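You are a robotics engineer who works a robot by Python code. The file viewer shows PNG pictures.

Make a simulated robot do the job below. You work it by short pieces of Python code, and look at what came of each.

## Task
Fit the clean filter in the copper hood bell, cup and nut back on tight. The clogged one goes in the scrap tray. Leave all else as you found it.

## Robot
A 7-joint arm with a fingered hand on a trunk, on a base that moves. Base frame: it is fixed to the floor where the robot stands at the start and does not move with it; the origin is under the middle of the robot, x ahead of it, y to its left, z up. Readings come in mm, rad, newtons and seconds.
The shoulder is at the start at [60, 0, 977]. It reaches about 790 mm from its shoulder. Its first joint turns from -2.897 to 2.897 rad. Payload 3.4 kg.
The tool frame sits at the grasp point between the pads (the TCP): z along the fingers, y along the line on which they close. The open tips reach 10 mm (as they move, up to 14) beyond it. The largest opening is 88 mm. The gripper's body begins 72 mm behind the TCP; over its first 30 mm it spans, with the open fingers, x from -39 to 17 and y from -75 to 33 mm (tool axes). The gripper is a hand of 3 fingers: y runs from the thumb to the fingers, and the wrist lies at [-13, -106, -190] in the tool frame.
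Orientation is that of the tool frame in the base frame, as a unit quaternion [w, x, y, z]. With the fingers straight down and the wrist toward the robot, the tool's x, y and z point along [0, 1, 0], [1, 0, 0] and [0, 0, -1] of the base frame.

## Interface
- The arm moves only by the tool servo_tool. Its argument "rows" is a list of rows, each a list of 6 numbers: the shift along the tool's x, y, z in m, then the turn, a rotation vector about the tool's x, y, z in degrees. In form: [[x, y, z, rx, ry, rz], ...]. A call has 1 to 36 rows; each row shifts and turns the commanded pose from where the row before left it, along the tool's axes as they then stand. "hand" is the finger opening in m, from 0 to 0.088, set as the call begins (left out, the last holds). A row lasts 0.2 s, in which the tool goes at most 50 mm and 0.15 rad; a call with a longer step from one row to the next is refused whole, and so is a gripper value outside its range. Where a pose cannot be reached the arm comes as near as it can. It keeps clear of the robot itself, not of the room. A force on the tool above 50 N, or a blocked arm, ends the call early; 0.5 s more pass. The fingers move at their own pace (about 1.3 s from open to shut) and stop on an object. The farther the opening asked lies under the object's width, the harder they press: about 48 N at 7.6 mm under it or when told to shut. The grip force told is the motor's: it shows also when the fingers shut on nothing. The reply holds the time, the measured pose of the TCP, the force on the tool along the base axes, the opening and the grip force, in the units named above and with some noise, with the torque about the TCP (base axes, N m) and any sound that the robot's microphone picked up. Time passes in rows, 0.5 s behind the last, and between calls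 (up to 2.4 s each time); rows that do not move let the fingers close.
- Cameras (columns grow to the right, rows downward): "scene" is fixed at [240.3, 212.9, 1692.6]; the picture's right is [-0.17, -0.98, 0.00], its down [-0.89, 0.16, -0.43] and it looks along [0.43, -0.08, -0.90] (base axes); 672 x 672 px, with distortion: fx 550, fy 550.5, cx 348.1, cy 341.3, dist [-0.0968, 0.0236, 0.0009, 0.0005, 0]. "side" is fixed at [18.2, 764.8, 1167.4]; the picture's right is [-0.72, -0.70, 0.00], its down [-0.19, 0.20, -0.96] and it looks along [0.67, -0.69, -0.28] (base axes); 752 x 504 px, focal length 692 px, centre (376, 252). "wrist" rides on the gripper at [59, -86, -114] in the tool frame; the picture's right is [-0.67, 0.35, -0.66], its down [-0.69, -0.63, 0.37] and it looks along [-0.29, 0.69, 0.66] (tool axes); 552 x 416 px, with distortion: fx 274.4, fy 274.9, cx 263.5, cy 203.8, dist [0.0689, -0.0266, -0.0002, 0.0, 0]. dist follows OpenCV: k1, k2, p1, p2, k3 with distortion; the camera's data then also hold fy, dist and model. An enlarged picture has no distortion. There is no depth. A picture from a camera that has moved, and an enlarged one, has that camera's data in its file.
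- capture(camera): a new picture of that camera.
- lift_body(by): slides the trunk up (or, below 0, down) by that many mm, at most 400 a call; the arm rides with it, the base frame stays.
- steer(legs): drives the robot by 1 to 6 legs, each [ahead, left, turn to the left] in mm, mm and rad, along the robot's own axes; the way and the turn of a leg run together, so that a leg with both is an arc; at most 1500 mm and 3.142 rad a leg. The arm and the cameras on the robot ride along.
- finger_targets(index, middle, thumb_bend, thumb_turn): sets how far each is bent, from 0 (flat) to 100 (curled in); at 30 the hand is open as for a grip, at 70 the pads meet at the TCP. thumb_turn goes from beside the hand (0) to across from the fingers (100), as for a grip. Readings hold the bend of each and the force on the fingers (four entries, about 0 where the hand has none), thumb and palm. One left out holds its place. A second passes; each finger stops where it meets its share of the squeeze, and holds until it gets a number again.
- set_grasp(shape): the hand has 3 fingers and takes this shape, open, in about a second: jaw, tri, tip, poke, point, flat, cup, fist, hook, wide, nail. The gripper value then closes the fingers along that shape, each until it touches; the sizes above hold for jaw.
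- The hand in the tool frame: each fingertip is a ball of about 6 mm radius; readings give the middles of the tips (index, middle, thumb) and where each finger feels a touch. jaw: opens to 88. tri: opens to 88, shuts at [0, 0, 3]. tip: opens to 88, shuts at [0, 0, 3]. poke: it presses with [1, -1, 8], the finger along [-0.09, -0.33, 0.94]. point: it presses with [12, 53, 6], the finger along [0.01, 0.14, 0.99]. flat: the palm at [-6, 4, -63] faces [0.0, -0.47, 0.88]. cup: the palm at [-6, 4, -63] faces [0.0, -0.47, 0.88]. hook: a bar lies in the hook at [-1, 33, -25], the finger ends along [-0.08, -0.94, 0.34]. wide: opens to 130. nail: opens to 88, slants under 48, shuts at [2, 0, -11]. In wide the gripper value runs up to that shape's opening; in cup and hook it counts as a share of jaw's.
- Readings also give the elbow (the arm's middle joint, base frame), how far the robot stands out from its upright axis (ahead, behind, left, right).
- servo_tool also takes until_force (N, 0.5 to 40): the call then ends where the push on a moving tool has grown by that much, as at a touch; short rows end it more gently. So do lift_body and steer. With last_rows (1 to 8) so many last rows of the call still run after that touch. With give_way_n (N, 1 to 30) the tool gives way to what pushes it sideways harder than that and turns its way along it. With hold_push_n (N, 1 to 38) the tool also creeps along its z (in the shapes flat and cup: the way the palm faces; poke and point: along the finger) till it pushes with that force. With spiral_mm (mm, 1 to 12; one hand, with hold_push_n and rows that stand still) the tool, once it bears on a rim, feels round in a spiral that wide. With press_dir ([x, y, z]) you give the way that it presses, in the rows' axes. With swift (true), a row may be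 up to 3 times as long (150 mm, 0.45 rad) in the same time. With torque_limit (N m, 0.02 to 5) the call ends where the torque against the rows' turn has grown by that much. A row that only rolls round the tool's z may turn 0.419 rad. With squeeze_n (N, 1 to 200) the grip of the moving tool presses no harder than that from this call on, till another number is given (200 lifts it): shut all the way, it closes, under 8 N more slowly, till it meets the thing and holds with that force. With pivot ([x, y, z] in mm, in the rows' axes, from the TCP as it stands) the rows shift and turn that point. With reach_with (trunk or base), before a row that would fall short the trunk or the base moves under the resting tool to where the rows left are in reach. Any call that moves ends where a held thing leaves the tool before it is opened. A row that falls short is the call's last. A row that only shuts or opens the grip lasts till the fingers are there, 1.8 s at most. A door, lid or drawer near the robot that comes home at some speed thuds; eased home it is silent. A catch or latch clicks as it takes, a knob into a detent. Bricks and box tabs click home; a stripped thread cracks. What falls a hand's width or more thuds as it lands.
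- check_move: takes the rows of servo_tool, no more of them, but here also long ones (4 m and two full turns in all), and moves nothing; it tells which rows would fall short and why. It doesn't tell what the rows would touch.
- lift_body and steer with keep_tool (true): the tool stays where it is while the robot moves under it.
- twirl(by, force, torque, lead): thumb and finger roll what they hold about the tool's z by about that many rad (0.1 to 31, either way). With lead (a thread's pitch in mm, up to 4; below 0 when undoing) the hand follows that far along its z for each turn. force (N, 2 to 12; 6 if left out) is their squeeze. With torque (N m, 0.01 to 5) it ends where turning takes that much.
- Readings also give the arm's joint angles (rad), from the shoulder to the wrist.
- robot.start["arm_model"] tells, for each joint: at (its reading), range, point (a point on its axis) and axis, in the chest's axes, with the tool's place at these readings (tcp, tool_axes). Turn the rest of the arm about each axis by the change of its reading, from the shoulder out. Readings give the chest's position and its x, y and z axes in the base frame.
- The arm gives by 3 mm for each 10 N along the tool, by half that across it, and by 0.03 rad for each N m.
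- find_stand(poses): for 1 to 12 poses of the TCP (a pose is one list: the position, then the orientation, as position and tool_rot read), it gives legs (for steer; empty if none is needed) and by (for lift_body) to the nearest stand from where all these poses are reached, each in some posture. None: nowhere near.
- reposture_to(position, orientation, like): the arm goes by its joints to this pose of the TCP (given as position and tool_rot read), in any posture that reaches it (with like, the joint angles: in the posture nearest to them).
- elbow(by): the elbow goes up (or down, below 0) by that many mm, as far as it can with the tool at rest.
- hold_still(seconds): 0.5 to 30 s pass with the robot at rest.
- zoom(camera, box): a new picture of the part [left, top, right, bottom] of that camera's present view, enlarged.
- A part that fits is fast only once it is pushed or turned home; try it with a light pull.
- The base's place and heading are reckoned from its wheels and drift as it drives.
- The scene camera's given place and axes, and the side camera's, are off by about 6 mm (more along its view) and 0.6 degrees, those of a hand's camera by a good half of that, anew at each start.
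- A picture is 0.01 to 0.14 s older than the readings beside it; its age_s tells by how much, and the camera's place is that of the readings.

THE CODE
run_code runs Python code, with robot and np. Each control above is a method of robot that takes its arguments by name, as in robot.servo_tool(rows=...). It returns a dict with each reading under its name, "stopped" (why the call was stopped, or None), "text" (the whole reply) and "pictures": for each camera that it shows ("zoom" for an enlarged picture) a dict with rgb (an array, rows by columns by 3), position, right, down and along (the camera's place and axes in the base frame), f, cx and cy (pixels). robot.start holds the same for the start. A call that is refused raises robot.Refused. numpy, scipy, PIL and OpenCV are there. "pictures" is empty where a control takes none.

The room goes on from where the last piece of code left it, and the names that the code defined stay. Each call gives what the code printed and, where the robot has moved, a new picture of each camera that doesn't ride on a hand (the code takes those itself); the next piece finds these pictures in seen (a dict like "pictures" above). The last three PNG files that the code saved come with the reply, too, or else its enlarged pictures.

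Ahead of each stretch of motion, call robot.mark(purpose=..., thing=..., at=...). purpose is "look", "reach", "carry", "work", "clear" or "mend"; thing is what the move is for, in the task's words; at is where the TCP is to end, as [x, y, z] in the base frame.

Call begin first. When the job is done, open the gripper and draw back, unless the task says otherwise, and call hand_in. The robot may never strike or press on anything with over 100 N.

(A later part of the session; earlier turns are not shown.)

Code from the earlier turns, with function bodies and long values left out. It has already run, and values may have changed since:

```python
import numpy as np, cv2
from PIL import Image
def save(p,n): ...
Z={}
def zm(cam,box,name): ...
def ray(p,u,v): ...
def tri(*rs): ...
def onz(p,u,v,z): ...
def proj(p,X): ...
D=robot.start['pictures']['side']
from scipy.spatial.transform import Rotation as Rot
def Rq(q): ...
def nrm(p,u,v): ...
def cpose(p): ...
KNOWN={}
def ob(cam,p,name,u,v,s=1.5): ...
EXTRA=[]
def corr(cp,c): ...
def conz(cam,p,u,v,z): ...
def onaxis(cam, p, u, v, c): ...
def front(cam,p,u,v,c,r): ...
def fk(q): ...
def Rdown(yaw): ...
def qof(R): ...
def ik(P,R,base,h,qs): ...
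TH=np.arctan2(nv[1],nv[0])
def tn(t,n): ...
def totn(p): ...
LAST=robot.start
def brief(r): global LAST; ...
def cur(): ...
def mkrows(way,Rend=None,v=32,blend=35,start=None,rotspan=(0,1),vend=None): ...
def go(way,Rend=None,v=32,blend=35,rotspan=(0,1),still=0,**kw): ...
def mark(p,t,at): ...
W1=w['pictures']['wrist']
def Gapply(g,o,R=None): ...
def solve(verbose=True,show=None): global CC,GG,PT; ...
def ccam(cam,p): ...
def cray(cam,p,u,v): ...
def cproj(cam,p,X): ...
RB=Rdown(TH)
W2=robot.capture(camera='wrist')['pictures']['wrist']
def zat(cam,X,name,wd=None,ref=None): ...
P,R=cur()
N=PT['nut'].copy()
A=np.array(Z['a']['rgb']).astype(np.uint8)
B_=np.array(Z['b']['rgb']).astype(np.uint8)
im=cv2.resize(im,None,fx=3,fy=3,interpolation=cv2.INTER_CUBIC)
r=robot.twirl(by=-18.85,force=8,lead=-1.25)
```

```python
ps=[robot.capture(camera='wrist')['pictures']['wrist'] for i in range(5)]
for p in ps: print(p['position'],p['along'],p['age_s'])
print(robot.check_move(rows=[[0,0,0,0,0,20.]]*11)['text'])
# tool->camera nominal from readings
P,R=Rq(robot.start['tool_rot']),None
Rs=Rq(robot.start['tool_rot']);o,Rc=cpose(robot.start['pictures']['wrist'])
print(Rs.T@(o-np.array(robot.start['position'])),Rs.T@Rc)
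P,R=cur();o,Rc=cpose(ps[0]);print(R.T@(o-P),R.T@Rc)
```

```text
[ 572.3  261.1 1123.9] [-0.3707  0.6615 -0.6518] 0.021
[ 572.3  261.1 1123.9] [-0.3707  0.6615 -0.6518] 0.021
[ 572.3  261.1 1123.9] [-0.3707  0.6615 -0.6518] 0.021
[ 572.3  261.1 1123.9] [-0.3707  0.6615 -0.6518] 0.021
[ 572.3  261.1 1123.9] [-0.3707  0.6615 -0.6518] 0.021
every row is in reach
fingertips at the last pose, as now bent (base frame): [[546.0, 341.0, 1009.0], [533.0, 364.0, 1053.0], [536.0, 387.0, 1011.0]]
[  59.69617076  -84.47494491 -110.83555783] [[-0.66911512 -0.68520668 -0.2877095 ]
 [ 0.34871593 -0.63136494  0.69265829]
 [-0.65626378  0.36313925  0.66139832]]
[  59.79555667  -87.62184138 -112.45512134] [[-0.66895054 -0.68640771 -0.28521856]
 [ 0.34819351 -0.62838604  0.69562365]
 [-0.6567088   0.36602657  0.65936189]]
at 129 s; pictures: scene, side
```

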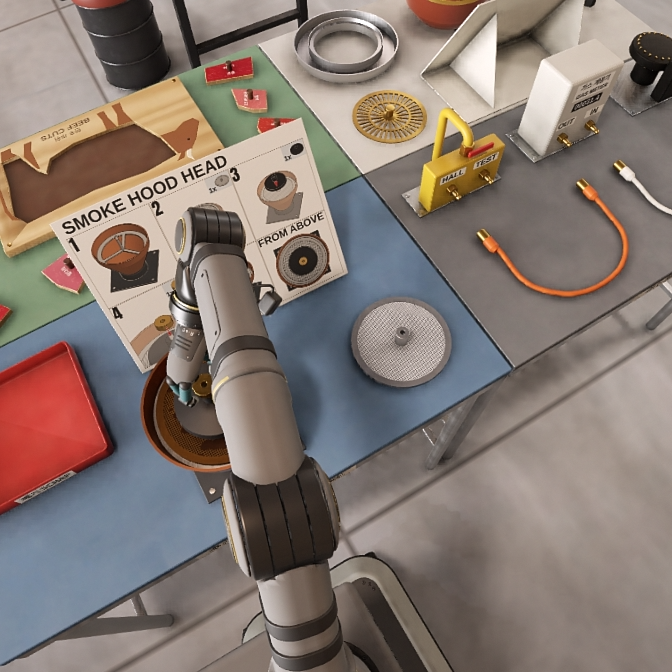

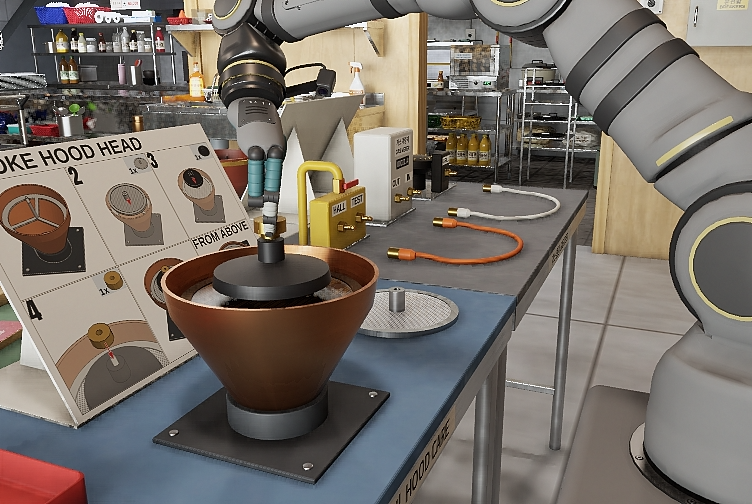

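```python
PAIRS=[]
def addpair(pos,R,pic):
    o,Rc=cpose(pic);PAIRS.append((R.T@(o-np.array(pos)),R.T@Rc))
addpair(robot.start['position'],Rs,robot.start['pictures']['wrist'])
addpair([516.5,237.7,1036.2],Rq([0.001,0.565,0.825,0.0]),W1)
addpair([542.8,359.8,1036.7],Rot.from_rotvec([-.003,-.001,0]).as_matrix()@Rdown(.37),W2)
addpair(LAST['position'],Rq(LAST['tool_rot']),ps[0])
for a,b in PAIRS: print(a.round(1),Rot.from_matrix(b@PAIRS[0][1].T).as_rotvec().round(4))
ob('wrist',Z['c'],'nutB',287,209,1.5)
EXTRA.append(lambda P:(P['nutB']-P['nut']-[0,0,2.35])/[.15,.15,.3])
PT['nutB']=PT['nut']+[0,0,2.3]
P,R=cur()
solve(show=['nut','nutB','hub','ti3','tt3'])
def tcpcam(pic=None):
    pic=pic or robot.capture(camera='wrist')['pictures']['wrist']
    a=np.mean([p[0] for p in PAIRS],0);b=Rot.from_matrix([p[1] for p in PAIRS]).mean().as_matrix()
    o,Rc=cpose(pic);R=Rc@b.T;return o-R@a,R
for p in [robot.start['pictures']['wrist'],W1,W2,ps[0]]:
    P,R=tcpcam(p);print(P.round(1),R[:,2].round(4))
```

```text
[  59.7  -84.5 -110.8] [0. 0. 0.]
[  56.4  -84.9 -112.4] [ 0.0003  0.0044 -0.0024]
[  57.3  -85.  -113. ] [-0.0017  0.0044 -0.0019]
[  59.8  -87.6 -112.5] [-0.0034  0.0011 -0.0025]
G [-0.924  -1.0411 -0.0047]
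scene [-0.05 -0.55 -0.2 ] [-1.1 -7.9 -2.1]
side [0.18 0.13 0.17] [ 3.3 -0.3  0. ]
wrist [0.22 0.12 0.  ] [-0.4 -4.2 -2.5]
hub [656.1  49.6 837.8] [1.3 1.4 1.2] [('sc', [0.3, -0.3]), ('si', [-0.2, 0.3]), ('wr', [-0.3, -0.3]), ('wr', [0.1, 0.3])]
nut [ 541.6  361.2 1012.6] [0.4 0.4 0.6] [('sc', [-0.4, -0.8]), ('si', [0.1, 0.2]), ('wr', [-0.3, -0.0]), ('wr', [0.2, 0.1])]
nutB [ 541.6  361.2 1015. ] [0.4 0.4 0.6] [('wr', [0.0, -0.0])]
ti3 [ 570.9  369.2 1034.1] [0.6 0.5 0.6] [('si', [-0.0, 0.1]), ('wr', [-0.6, -0.4])]
tt3 [ 513.7  349.3 1034.7] [0.7 0.7 0.6] [('si', [0.3, -0.2])]
[ 409.4 -162.3  970.8] [ 2.0e-04 -1.1e-03 -1.0e+00]
[ 517.6  236.3 1036.2] [-5.e-04  1.e-04 -1.e+00]
[ 543.6  359.3 1037.4] [ 8.e-04 -1.e-03 -1.e+00]
[ 540.8  361.1 1013. ] [-0.0052  0.0114 -0.9999]
at 129 s; pictures: none, as the robot has not moved
```

```python
AX=PT['nut'][:2].copy()
def sync(r=None):
    pic=robot.capture(camera='wrist')['pictures']['wrist']
    addpair(LAST['position'],Rq(LAST['tool_rot']),pic);return pic
def cur(): return tcpcam()
def yawof(R): return float(np.arctan2(R[1,1],R[0,1]))
def rollrows(ang,step):
    n=int(np.ceil(abs(ang)/step))+2
    w=np.minimum(1,np.minimum((np.arange(n)+.8)/2.2,(n-np.arange(n)-.2)/2.2));w=w/w.sum()
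    return [[0,0,0,0,0,float(np.degrees(ang*x))] for x in w]
def fixrow(P,R,Pt,Rt):
    return [float(x) for x in [*(R.T@(np.array(Pt)-P)/1000),*np.degrees(Rot.from_matrix(R.T@Rt).as_rotvec())]]
def swing(yaw,z,hand=0.042,step=.33):
    P,R=cur();y0=yawof(R)
    rows=[fixrow(P,R,[*AX,z],Rdown(y0))]+rollrows(-(yaw-y0),step)
    r=brief(robot.servo_tool(rows=rows,hand=hand));sync();P,R=cur();print('   cam',P.round(1),R[:,2].round(3));return r
def nuttop(pic=None):
    pass
mark('work','nut',[*AX,1013])
ztop=1015.0
swing(TH-np.pi/2,ztop-3)
r=brief(robot.servo_tool(rows=[[0]*6]+rollrows(-np.pi,.25)+[[0,0,-.0021,0,0,0]]+[[0]*6]*3,hand=0,squeeze_n=8));print(r['text'])
sync();P,R=cur();print('   cam',P.round(1),R[:,2].round(3))
zm('side',[205,185,335,272],'b');zat('wrist',N,'c',140)
```

```text
t 132.3 pos [539.7, 363.9, 1012.3] yaw -1.203 z [ 0.001 -0.004 -1.   ] F [0.1, -0.5, -0.6] T [-0.01, 0.0, 0.01] w 41.2 g 0.0 stop None
   cam [ 541.1  363.5 1012.1] [ 0.001 -0.004 -1.   ]
t 137.4 pos [541.8, 363.6, 1013.3] yaw 1.939 z [ 0.004  0.001 -1.   ] F [-3.1, -0.5, -3.2] T [0.0, -0.01, -0.05] w 24.6 g 7.8 stop None
t: 137.4
position: [541.8, 363.6, 1013.3]
tool_rot: [0.002, -0.183, 0.983, 0.0]
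wrist_force: [-3.1, -0.5, -3.2]
mean force: [-2.56, -0.76, -2.73]
wrist_torque: [0.0, -0.01, -0.05]
gripper_width: 24.6
grasp_force: 7.8
shape: tip
bend: [59.0, 100.0, 59.0, 100.0]
finger forces: [7.5, 0.0, 0.0, 0.0, 7.2, 0.0]
fingertips: [[-0.7, 17.8, 3.9], [-6.3, -2.3, -50.4], [1.6, -19.9, 2.7]]
touch: [[0.1, 15.1, 3.4], -, [-0.8, -15.2, 3.0]]
joint angles: [0.497, 0.485, 0.195, 1.368, 0.52, 1.524, -1.972]
elbow: [281.8, 248.1, 1254.8]
joints allow a turn about the tool's z of: [1.571, -0.873]
trunk travel left (down, up): [-513.0, 77.0]
robot x, y, heading: [77.9, 239.5, 0.375]
stands out: [536.0, 275.0, 274.0, 276.0]
chest position: [76.9, 240.1, 1039.6]
chest axes: [[0.9315, 0.3636, 0.0002], [-0.3636, 0.9315, -0.0003], [-0.0003, 0.0002, 1.0]]
   cam [ 542.4  362.4 1013.6] [ 0.004  0.001 -1.   ]
at 137 s; pictures: scene, side, b.png, c.png
```

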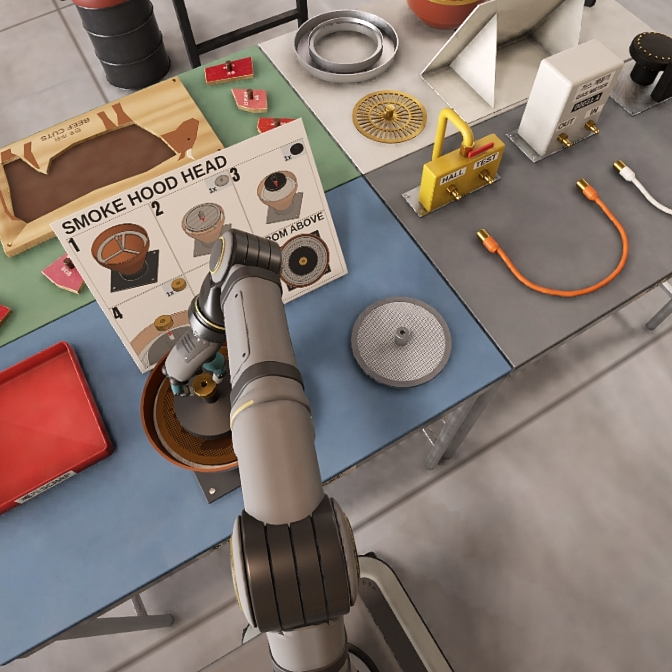

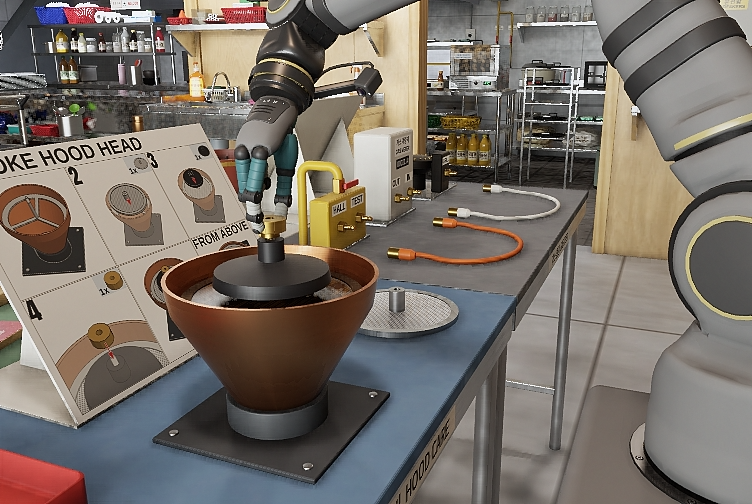

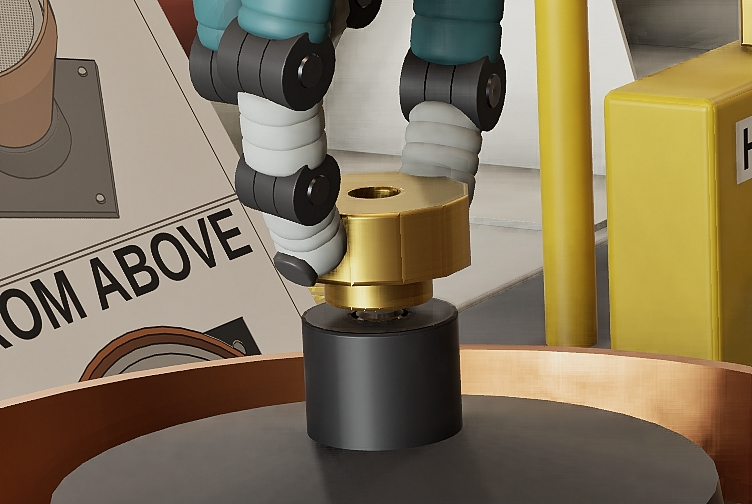

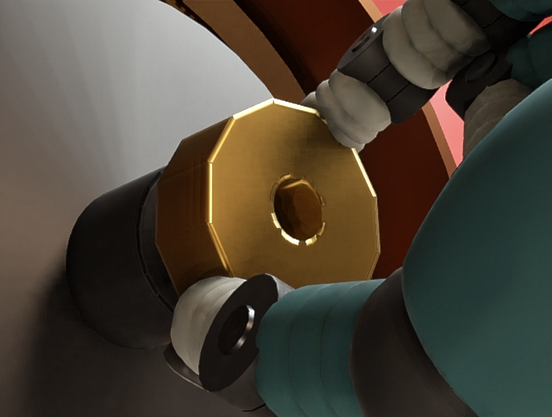

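```python
ztop=1015.5;strip=[];turns=2.5
def undo_stroke():
    global ztop,turns
    mark('work','nut',[*AX,ztop-1.5])
    swing(TH-np.pi/2,ztop-3)
    r=brief(robot.servo_tool(rows=[[0]*6]+rollrows(-np.pi,.25)+[[0,0,-.0022,0,0,0]]+[[0]*6]*2,hand=0,squeeze_n=8))
    sync();P,R=cur();turns+=.5;ztop+=.62
    mf=r.get('mean force');print('   cam',P.round(1),R[:,2].round(3),'mean',mf,'touch',r.get('touch'),'turns',turns,[l for l in r['text'].split('\n') if 'sound' in l or 'heard' in l])
    z=robot.zoom(camera='side',box=[205,185,335,272])['pictures']['zoom'];strip.append(np.array(z['rgb']).astype(np.uint8)[120:360,260:500])
    return r,mf
for k in range(4):
    r,mf=undo_stroke()
    if r['stopped'] or mf[2]>-1.5: break
Image.fromarray(np.hstack(strip)).save('strip.png')
```

```text
t 140.6 pos [540.6, 362.7, 1012.2] yaw -1.203 z [-0.002  0.002 -1.   ] F [1.1, 0.3, -0.1] T [0.0, 0.01, -0.02] w 41.4 g 0.1 stop None
   cam [ 541.5  363.4 1013. ] [-0.003 -0.002 -1.   ]
t 145.3 pos [540.3, 362.5, 1013.6] yaw 1.939 z [-0.006 -0.001 -1.   ] F [1.4, 1.8, -4.4] T [0.05, 0.01, -0.02] w 22.8 g 8.1 stop None
   cam [ 540.3  362.2 1013.5] [-0.005  0.001 -1.   ] mean [0.99, 1.08, -3.14] touch [[0.9, 14.9, 3.7], None, [-1.3, -15.4, 2.0]] turns 3.0 []
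t 148.5 pos [542.2, 361.7, 1015.0] yaw -1.205 z [ 0.007 -0.003 -1.   ] F [-0.1, -0.2, 0.5] T [0.03, -0.06, -0.04] w 41.1 g 0.0 stop None
   cam [ 542.2  361.3 1015.4] [ 0.005 -0.002 -1.   ]
t 153.2 pos [539.9, 362.6, 1015.2] yaw 1.939 z [ 0.006 -0.001 -1.   ] F [-3.9, 2.3, -3.1] T [0.02, 0.03, -0.01] w 24.7 g 8.3 stop None
   cam [ 540.9  361.4 1015.6] [ 0.008  0.001 -1.   ] mean [-2.89, 2.57, -2.5] touch [[0.2, 15.0, 3.0], None, [-1.3, -14.9, 2.2]] turns 3.5 []
t 156.3 pos [542.0, 360.6, 1015.8] yaw -1.201 z [-0.008 -0.001 -1.   ] F [-1.2, -0.5, 1.4] T [-0.02, -0.04, 0.0] w 41.9 g 0.0 stop None
   cam [ 542.6  359.2 1015.3] [-0.007 -0.001 -1.   ]
t 161.0 pos [542.4, 363.5, 1016.1] yaw 1.943 z [-0.004 -0.001 -1.   ] F [-3.8, 4.0, -2.1] T [0.02, 0.0, -0.04] w 23.9 g 8.1 stop None
   cam [ 542.3  362.1 1015.8] [-0.003 -0.003 -1.   ] mean [-3.03, 4.35, -2.61] touch [[0.4, 14.6, 4.0], None, [-1.0, -15.6, 2.2]] turns 4.0 []
t 164.0 pos [542.1, 360.5, 1015.2] yaw -1.205 z [ 0.    -0.002 -1.   ] F [0.1, -0.2, -0.6] T [-0.01, 0.03, -0.01] w 42.9 g 0.0 stop None
   cam [ 541.4  359.8 1015.5] [ 0.001 -0.    -1.   ]
t 168.9 pos [540.8, 362.3, 1017.1] yaw 1.941 z [ 0.007  0.005 -1.   ] F [-2.1, 5.7, -1.6] T [0.07, 0.03, 0.02] w 23.7 g 7.6 stop None
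   cam [ 541.9  362.9 1018. ] [ 0.007  0.005 -1.   ] mean [-2.46, 5.61, -0.75] touch [[-0.2, 13.6, 4.4], None, [-1.7, -15.9, 2.1]] turns 4.5 []
at 169 s; pictures: scene, side, strip.png
```

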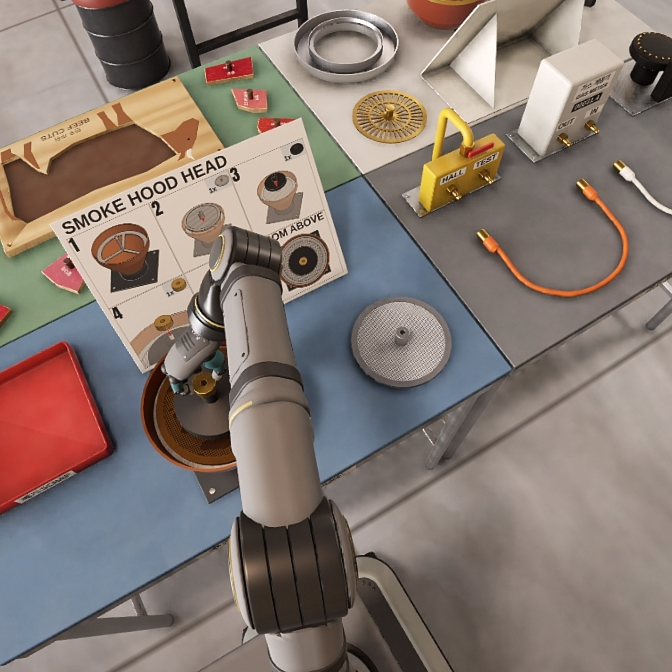

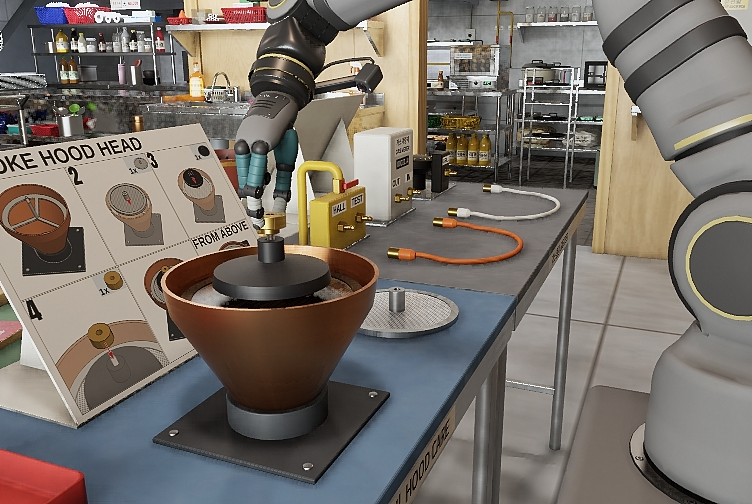

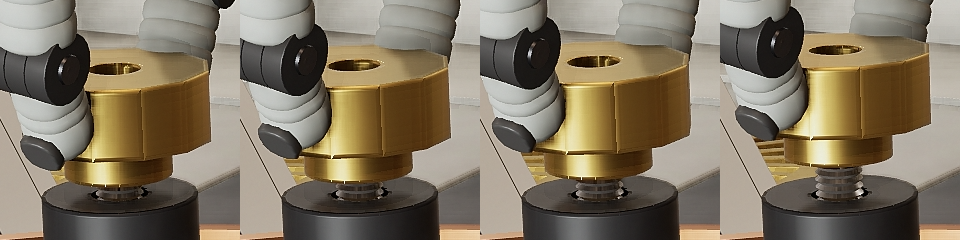

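```python
NS=tn(335,610);CS=tn(455,605)
P,R=cur()
mark('carry','nut',[*NS,817])
r=go([P+[-.5,1.1,1.5],P+[-.5,1.1,21]],Rdown(yawof(R)),v=6,blend=1)
sync();zm('side',[205,185,335,272],'a');print(r.get('touch'))
if r['stopped'] is None and r['grasp_force']>5 and r['gripper_width']>18 and r['wrist_force'][2]>-2.5:
    P,R=cur()
    r=go([[*P[:2],1050],[*NS,1030],[*NS,828]],RB,v=32,blend=60,rotspan=(0,.7),still=1);sync();print(r.get('touch'),r.get('mean force'),cur()[0])
    zat('wrist',[*NS,820],'b',140);zm('side',[205,195,335,282],'c')
```

```text
t 170.7 pos [542.5, 362.0, 1040.0] yaw 1.939 z [-0.007 -0.003 -1.   ] F [0.1, 0.2, -1.1] T [0.02, -0.04, 0.01] w 25.3 g 8.1 stop None
[[1.3, 11.1, 2.7], None, [-0.7, -18.8, 2.4]]
t 176.5 pos [447.5, 532.8, 829.1] yaw 0.365 z [-0.001 -0.004 -1.   ] F [0.3, -0.7, -0.9] T [-0.01, 0.02, 0.02] w 25.4 g 7.9 stop None
[[1.3, 10.6, 3.1], None, [-1.0, -19.0, 2.3]] None [449.15041862 532.45997972 827.45642837]
at 177 s; pictures: scene, side, a.png, b.png, c.png
```

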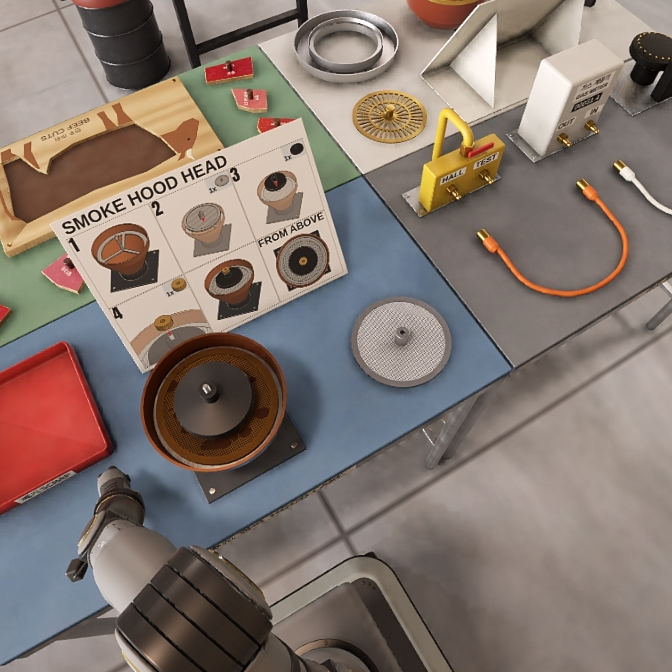

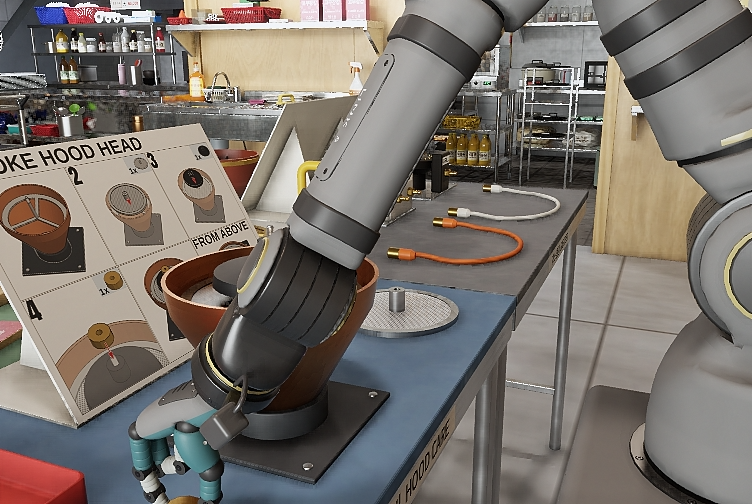

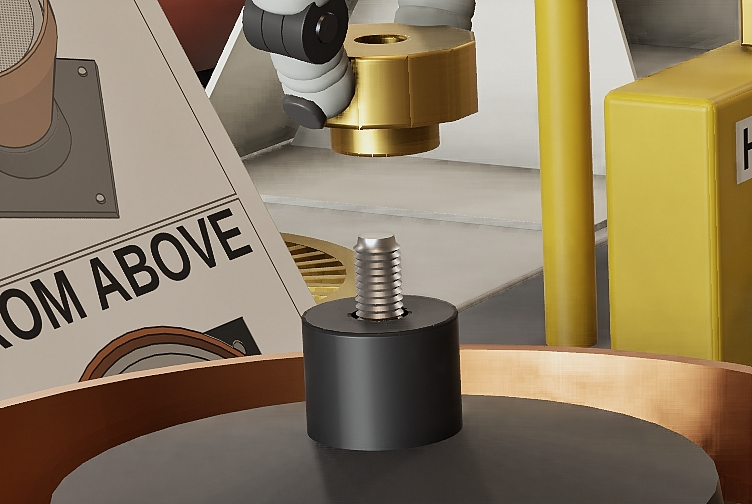

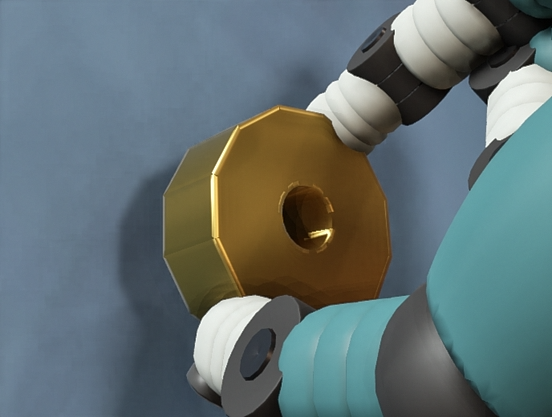

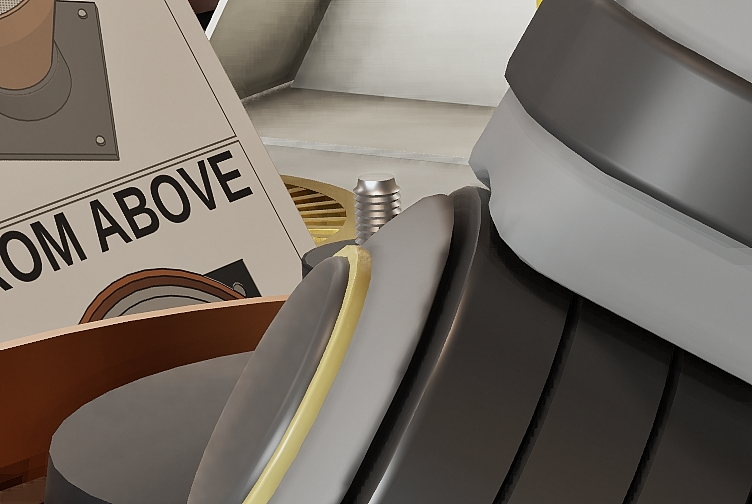

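```python
r=brief(robot.servo_tool(rows=[[0,0,.004,0,0,0]]*2+[[0,0,.002,0,0,0]]*4,until_force=1.8));print(r['text']);sync();print(cur()[0])
zat('wrist',[*NS,815],'b',140)
zm('scene',[180,362,240,422],'a');zm('side',[120,440,250,504],'c')
```

```text
t 178.2 pos [447.4, 533.7, 817.3] yaw 0.365 z [-0.001 -0.004 -1.   ] F [0.3, -0.5, -0.3] T [-0.01, 0.02, 0.0] w 25.0 g 8.1 stop stopped in row 6: the force on the tool changed by as much as was asked; the commanded pose now lies on the row's line, as far along as the tool got
t: 178.2
position: [447.4, 533.7, 817.3]
tool_rot: [0.001, 0.567, 0.824, -0.002]
wrist_force: [0.3, -0.5, -0.3]
wrist_torque: [-0.01, 0.02, 0.0]
gripper_width: 25.0
grasp_force: 8.1
shape: tip
bend: [61.0, 100.0, 57.0, 100.0]
finger forces: [7.5, 0.0, 0.0, 0.1, 7.5, 0.1]
fingertips: [[1.7, 14.5, 3.5], [-6.9, -2.1, -48.8], [-0.5, -21.2, 2.2]]
touch: [[0.5, 12.1, 2.6], -, [-1.2, -18.2, 1.8]]
joint angles: [0.0, 0.45, 0.436, 2.236, -1.904, 0.417, 2.15]
elbow: [259.1, 325.7, 1262.0]
joints allow a turn about the tool's z of: [3.142, -6.283]
trunk travel left (down, up): [-513.0, 77.0]
robot x, y, heading: [77.9, 239.5, 0.375]
stands out: [489.0, 275.0, 274.0, 276.0]
chest position: [76.4, 241.6, 1039.1]
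chest axes: [[0.9316, 0.3636, 0.0002], [-0.3636, 0.9316, -0.0007], [-0.0005, 0.0006, 1.0]]
stopped in row 6: the force on the tool changed by as much as was asked; the commanded pose now lies on the row's line, as far along as the tool got
[446.2385905  532.90172471 817.23075708]
at 178 s; pictures: scene, side, b.png, a.png, c.png
```

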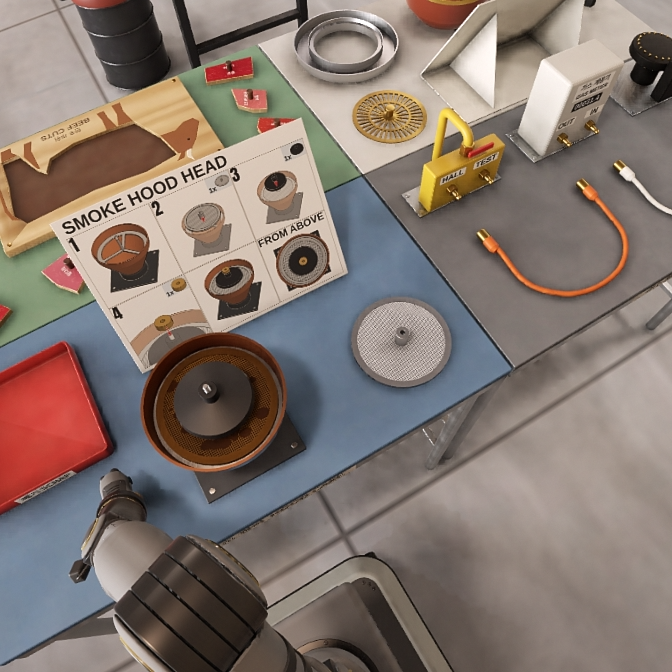

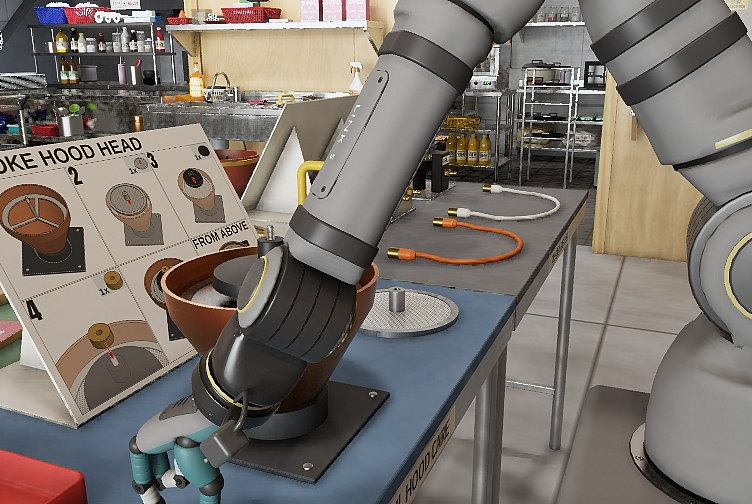

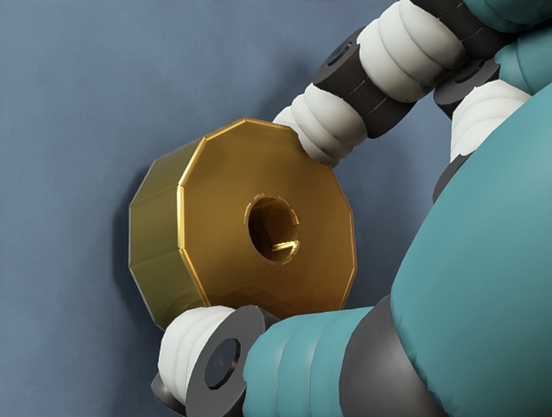

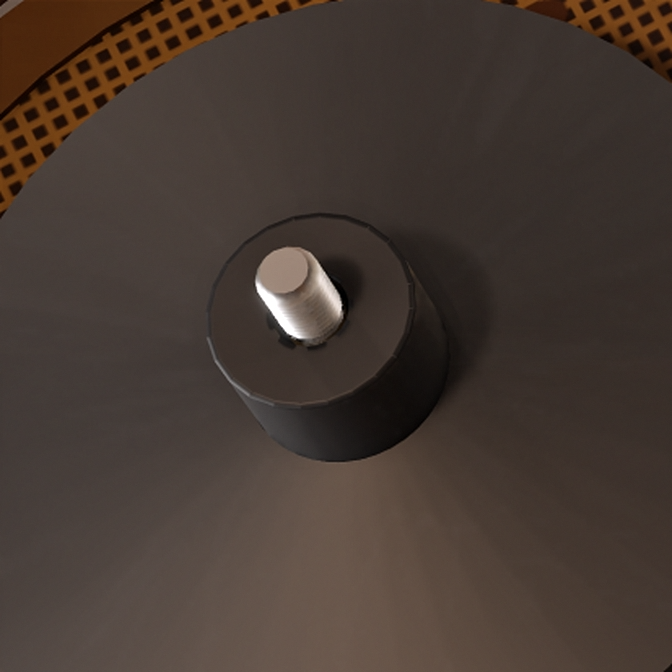

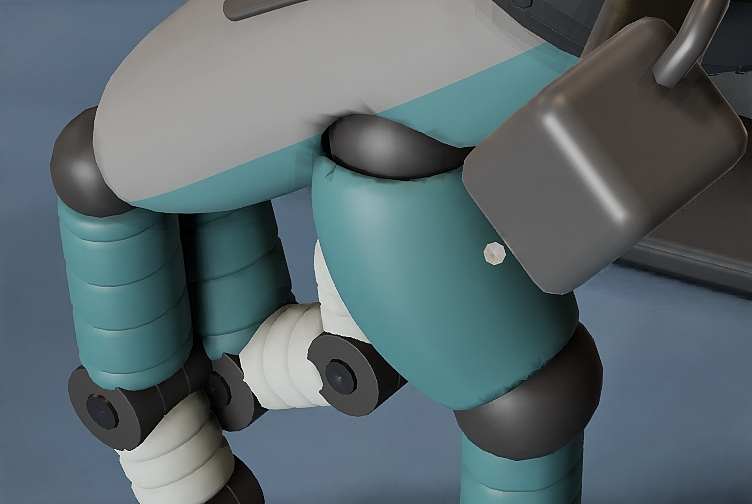

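```python
NUTDOWN=cur()
mark('clear','nut',[*NS,860])
P,R=cur()
rows=[[0.]*6]+mkrows([P+[0,0,30]],R,v=15)[:0]
mark('reach','cup',[*AX,987])
rows=[[0.]*6]+mkrows([[*P[:2],1040],[*AX,1034]],RB,v=38,blend=70)
r=brief(robot.servo_tool(rows=rows,hand=0.048));sync()
r=brief(robot.set_grasp(shape='jaw'));W3=sync();print(r['fingertips'],cur()[0],r['joint angles'])
zat('wrist',[*AX,1000],'a',140);zat('scene',[*NS,815],'b',112)
```

```text
t 182.5 pos [545.3, 360.0, 1033.2] yaw 0.373 z [ 0.002 -0.001 -1.   ] F [-0.5, -0.8, -0.3] T [-0.05, 0.04, 0.02] w 49.0 g 0.2 stop None
t 183.4 pos [545.2, 360.3, 1033.1] yaw 0.373 z [ 0.002 -0.001 -1.   ] F [0.0, 0.6, 0.0] T [0.01, -0.03, -0.03] w 77.8 g 0.2 stop None
[[5.3, 49.7, 1.2], [-9.3, 43.6, 3.6], [-0.6, -49.0, 1.4]] [ 545.1417025   359.46988809 1033.15835147] [0.283, -0.056, 0.059, 1.991, 0.251, 0.586, -0.387]
at 184 s; pictures: scene, side, a.png, b.png
```

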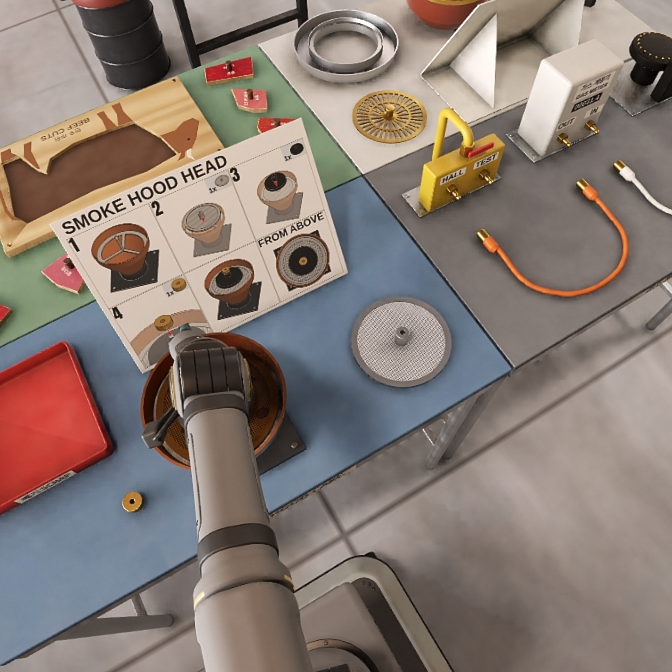

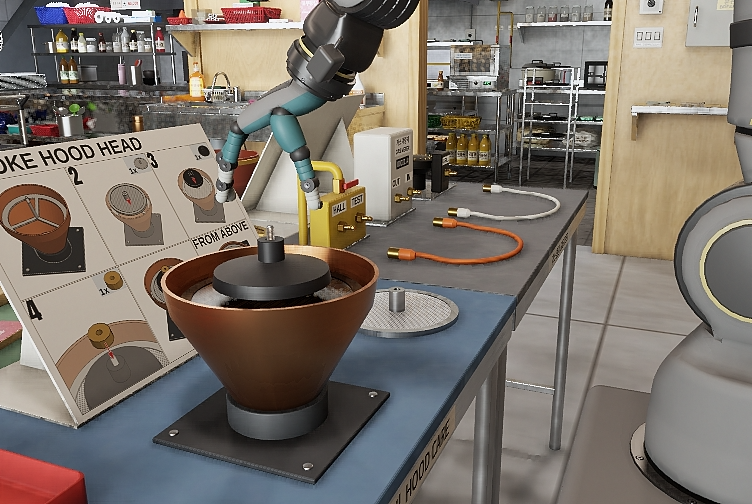

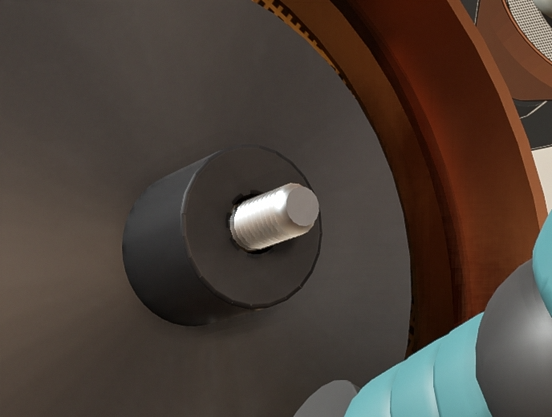

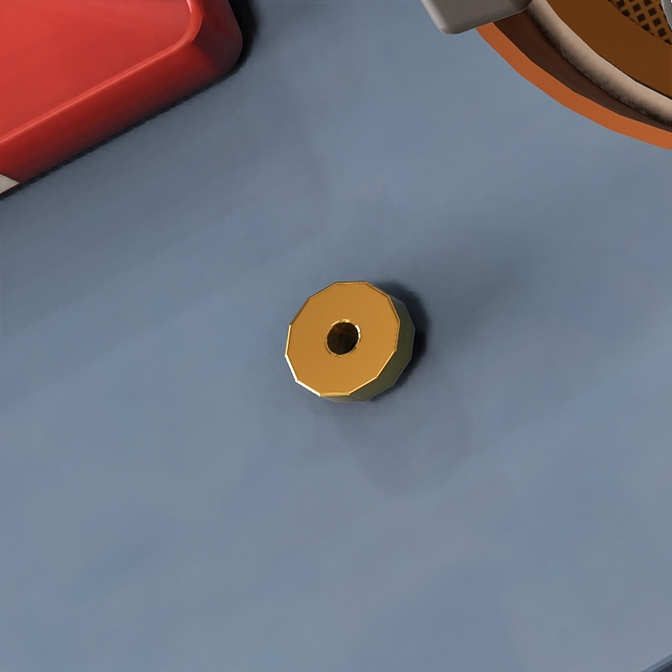

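```python
NUTP=conz('scene',Z['b'],343,338,819.5);print('nut on table',NUTP,NUTDOWN[0])
print('stud tip',cproj('wrist',Z['a'],[*AX,1008]),conz('wrist',Z['a'],303,206,1008),'cup top',conz('wrist',Z['a'],251,227,994.3))
c=robot.check_move(rows=[[0.]*6]);print(c['text']);print([k for k in c.keys()])
P,R=cur();print([(P+R@np.array(t)).round(1) for t in LAST['fingertips']])
print(np.mean([p[0] for p in PAIRS],0),np.std([p[0] for p in PAIRS],0),len(PAIRS))
```

```text
nut on table [445.4 531.8 819.5] [446.2385905  532.90172471 817.23075708]
stud tip [306.92721033 203.07609092] [ 540.8  361.2 1008. ] cup top [539.9 361.2 994.3]
every row is in reach
fingertips at the last pose, as now bent (base frame): [[588.0, 384.0, 1031.0], [593.0, 370.0, 1029.0], [497.0, 343.0, 1032.0]]
['stopped', 'text', 'every row is in reach', 'fingertips at the last pose, as now bent (base frame)', 'pictures']
[array([ 589.5,  382.5, 1032.1]), array([ 589.1,  366.6, 1029.7]), array([ 499.7,  341.1, 1031.6])]
[  58.45186514  -85.86649776 -112.15999317] [1.01838949 1.18105572 0.68943101] 19
at 186 s; pictures: scene, side
```

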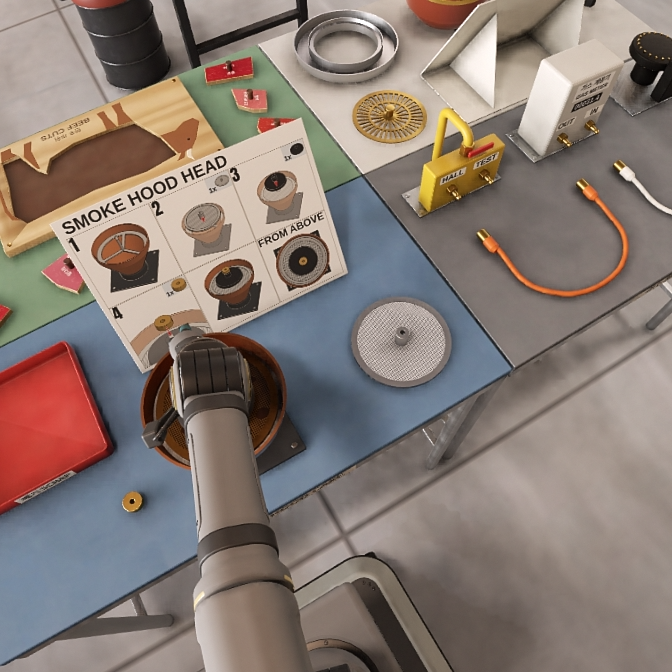

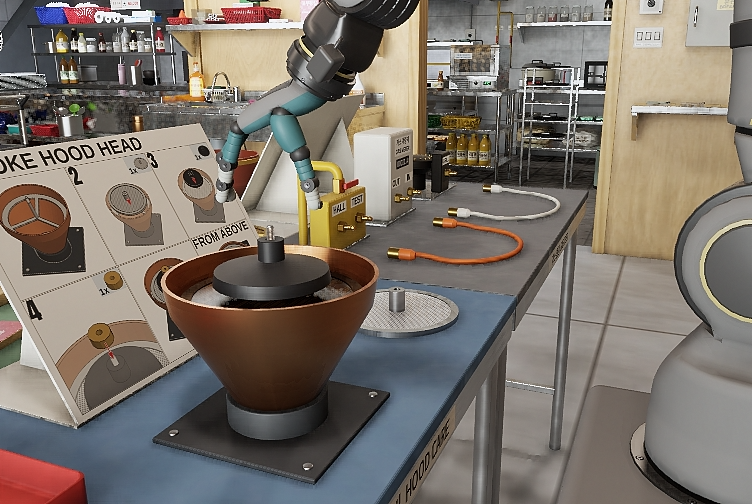

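```python
def cmd():
    P,R=cur()
    T=np.array(robot.check_move(rows=[[0.]*6])['fingertips at the last pose, as now bent (base frame)'])
    F=np.array(LAST['fingertips'])
    Pc=np.mean([T[i]-R@F[i] for i in (0,2)],0)
    return (Pc if np.linalg.norm(Pc-P)<8 else P),R
def goc(way,Rend=None,v=32,blend=35,rotspan=(0,1),still=0,pre=0,**kw):
    r=brief(robot.servo_tool(rows=[[0.]*6]*pre+mkrows(way,Rend,v,blend,start=cmd(),rotspan=rotspan)+[[0.]*6]*still,**kw));sync()
    P,R=cur();print('   cam',P.round(1),R[:,2].round(3),'mean',r.get('mean force'),'touch',r.get('touch'),[l for l in r['text'].split('\n') if 'sound' in l or 'heard' in l]);return r
def doo(rows,**kw):
    r=brief(robot.servo_tool(rows=rows,**kw));sync()
    P,R=cur();print('   cam',P.round(1),R[:,2].round(3),'mean',r.get('mean force'),'touch',r.get('touch'),'tips',r['fingertips'],[l for l in r['text'].split('\n') if 'sound' in l or 'heard' in l]);return r
G=np.r_[[540.5,361.2]+1.0*RB[:2,0],988]
mark('reach','cup',G)
r=goc([G],RB,v=14,hand=0.042)
zat('side',[*AX,995],'a',130)
r=doo([[0.]*6]*3,hand=0,squeeze_n=16)
zat('side',[*AX,995],'b',130);zat('wrist',[*AX,990],'c',140)
```

```text
t 187.9 pos [539.0, 362.7, 988.2] yaw 0.373 z [ 0.002 -0.001 -1.   ] F [-0.6, -0.4, 0.4] T [0.0, 0.0, 0.02] w 42.2 g 0.0 stop None
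   cam [539.7 362.2 987.9] [ 0.002  0.001 -1.   ] mean None touch None []
t 189.9 pos [539.4, 362.4, 988.2] yaw 0.373 z [ 0.002 -0.001 -1.   ] F [1.7, 1.3, 0.2] T [0.04, 0.0, 0.03] w 16.5 g 14.4 stop None
   cam [539.8 363.  987.5] [ 0.003  0.001 -1.   ] mean [0.66, 0.44, 0.17] touch [[3.5, 10.3, 3.9], [-7.7, 10.1, 3.7], [-0.9, -12.7, 2.0]] tips [[5.5, 14.2, 4.1], [-9.6, 14.3, 2.4], [-0.4, -17.5, 1.8]] []
at 190 s; pictures: scene, side, a.png, b.png, c.png
```

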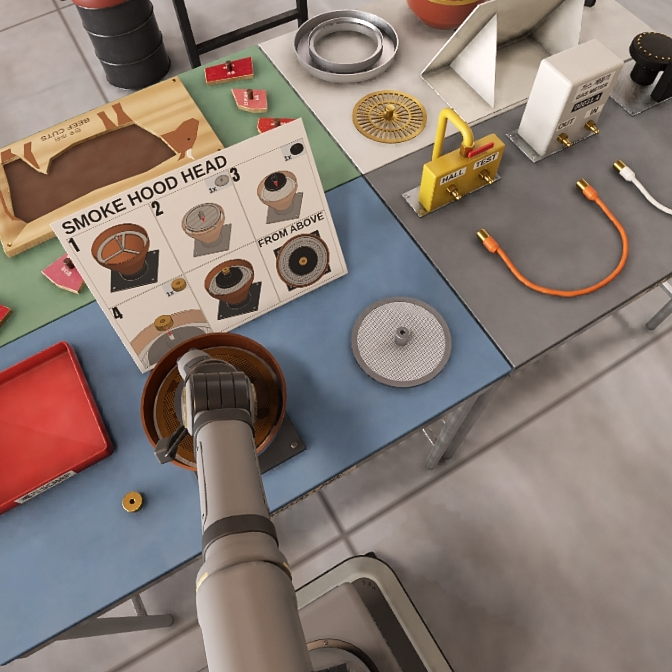

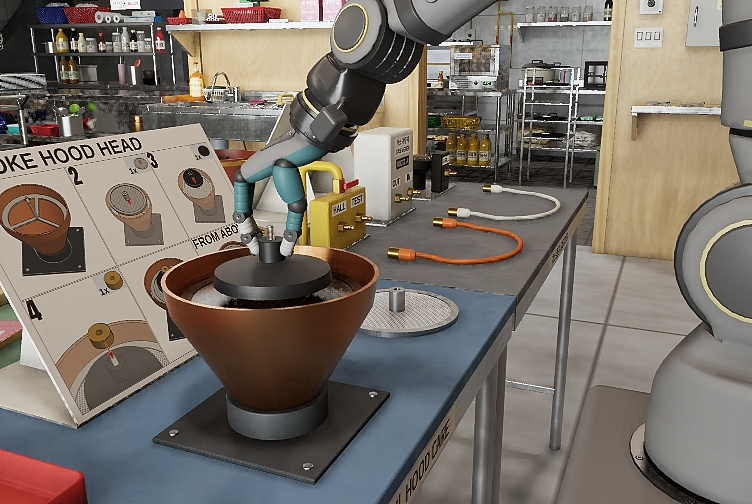

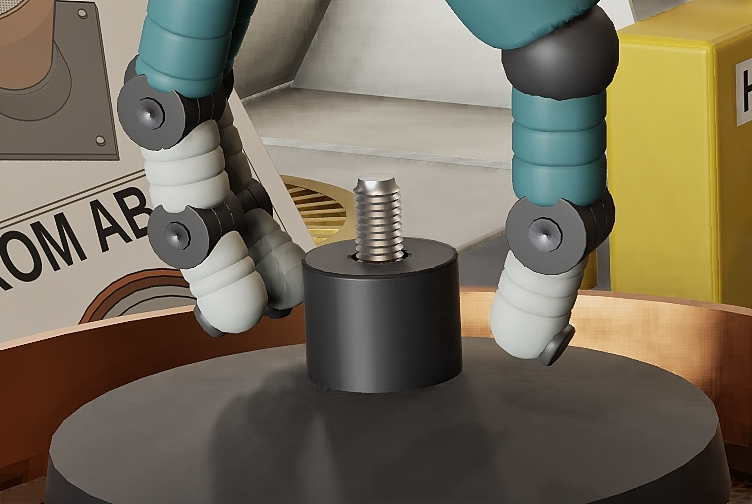

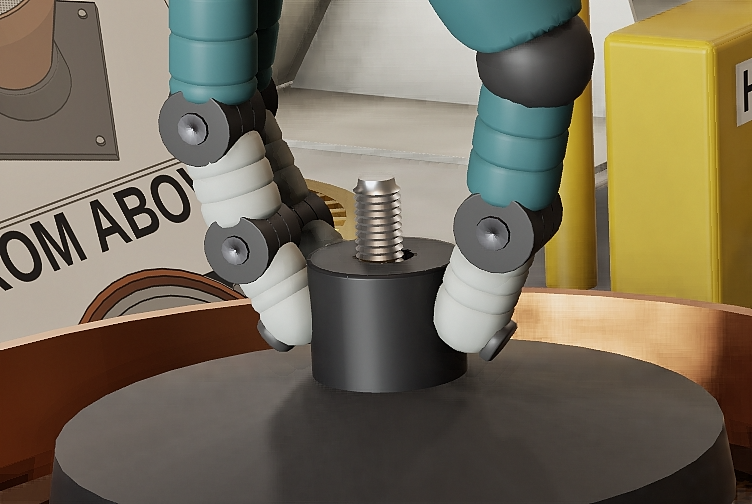

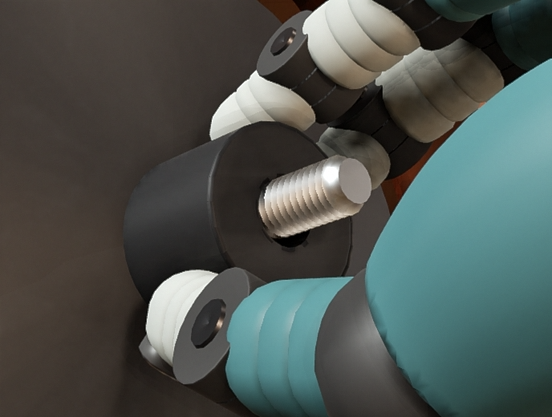

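```python
CUPGRIP=cur();CUPPIC=Z['c'];print(cmd()[0])
mark('carry','cup',[*CS,838])
P,R=cmd()
r=goc([[P[0]+.3,P[1],1070]],R,v=9,until_force=9)
zat('side',[*AX,1020],'a',200);zat('wrist',cur()[0],'c',140)
```

```text
[539.95585421 361.21960682 988.45406165]
t 193.8 pos [540.2, 363.5, 1070.7] yaw 0.373 z [ 0.002 -0.001 -1.   ] F [0.0, -0.2, -0.8] T [0.0, -0.01, -0.01] w 15.7 g 15.9 stop None
   cam [ 541.3  363.4 1069.7] [ 0.001  0.002 -1.   ] mean None touch [[3.1, 10.4, 3.8], [-8.0, 9.5, 3.2], [-1.0, -13.6, 3.1]] []
at 194 s; pictures: scene, side, a.png, c.png
```

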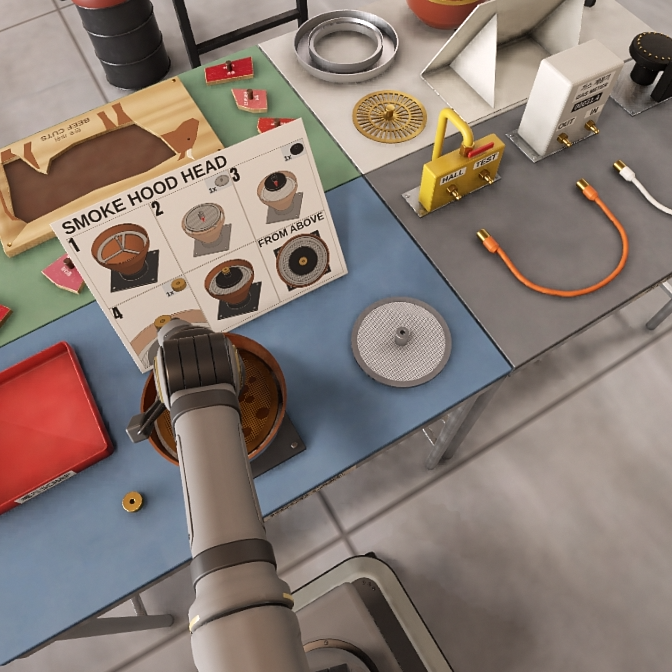

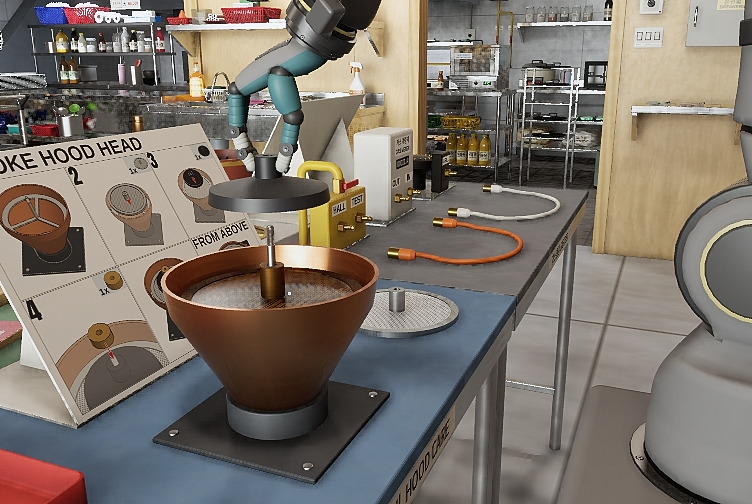

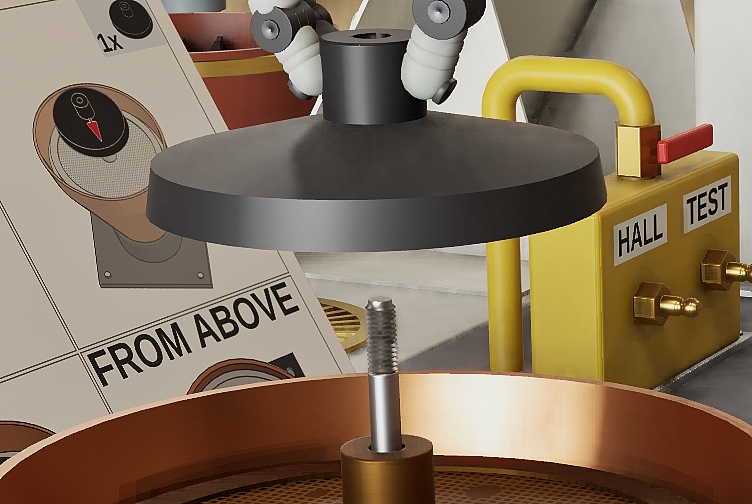

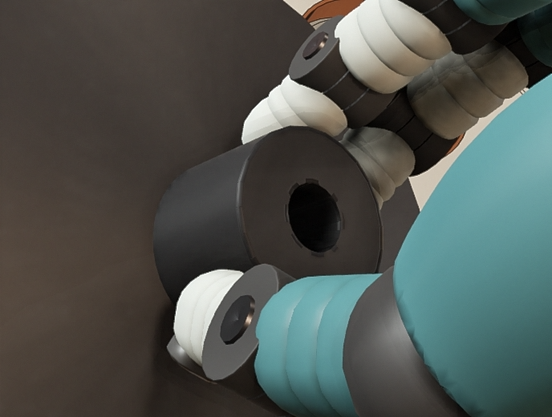

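```python
way=[[*CS,1062],[*CS,848]]
print(robot.check_move(rows=mkrows(way,RB,36,110,start=cmd()))['text'])
r=goc(way,RB,v=36,blend=110)
if r['stopped'] is None:
    r=doo([[0,0,.004,0,0,0]]*2+[[0,0,.002,0,0,0]]*4,until_force=2.2);print(r['joint angles'])
zat('wrist',cur()[0],'c',280);zat('scene',[*AX,970],'a',112);zm('side',[205,205,335,305],'b')
```

```text
every row is in reach
fingertips at the last pose, as now bent (base frame): [[412.0, 650.0, 843.0], [416.0, 637.0, 845.0], [385.0, 635.0, 845.0]]
t 198.0 pos [402.5, 642.2, 846.9] yaw 0.37 z [-0.007 -0.003 -1.   ] F [-0.3, 0.1, -1.3] T [0.03, 0.02, 0.02] w 15.3 g 15.8 stop None
   cam [400.8 641.2 847.5] [-0.008 -0.001 -1.   ] mean None touch [[4.1, 10.1, 3.6], [-8.7, 9.8, 2.8], [-1.6, -12.2, 2.6]] []
t 199.7 pos [400.4, 642.3, 835.1] yaw 0.37 z [-0.005 -0.004 -1.   ] F [-0.2, 0.2, -0.6] T [0.02, 0.01, -0.03] w 15.2 g 15.7 stop stopped in row 6: the force on the tool changed by as much as was asked; the commanded pose now lies on the row's line, as far along as the tool got
   cam [401.9 640.1 835.5] [-0.006 -0.003 -1.   ] mean None touch [[3.7, 9.8, 4.1], [-8.8, 9.9, 3.5], [-1.1, -11.4, 1.8]] tips [[5.4, 12.7, 4.1], [-9.9, 14.5, 1.8], [-0.3, -15.0, 2.1]] []
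[-0.284, 0.557, 0.475, 1.979, -1.471, 0.606, 1.899]
at 200 s; pictures: scene, side, c.png, a.png, b.png
```

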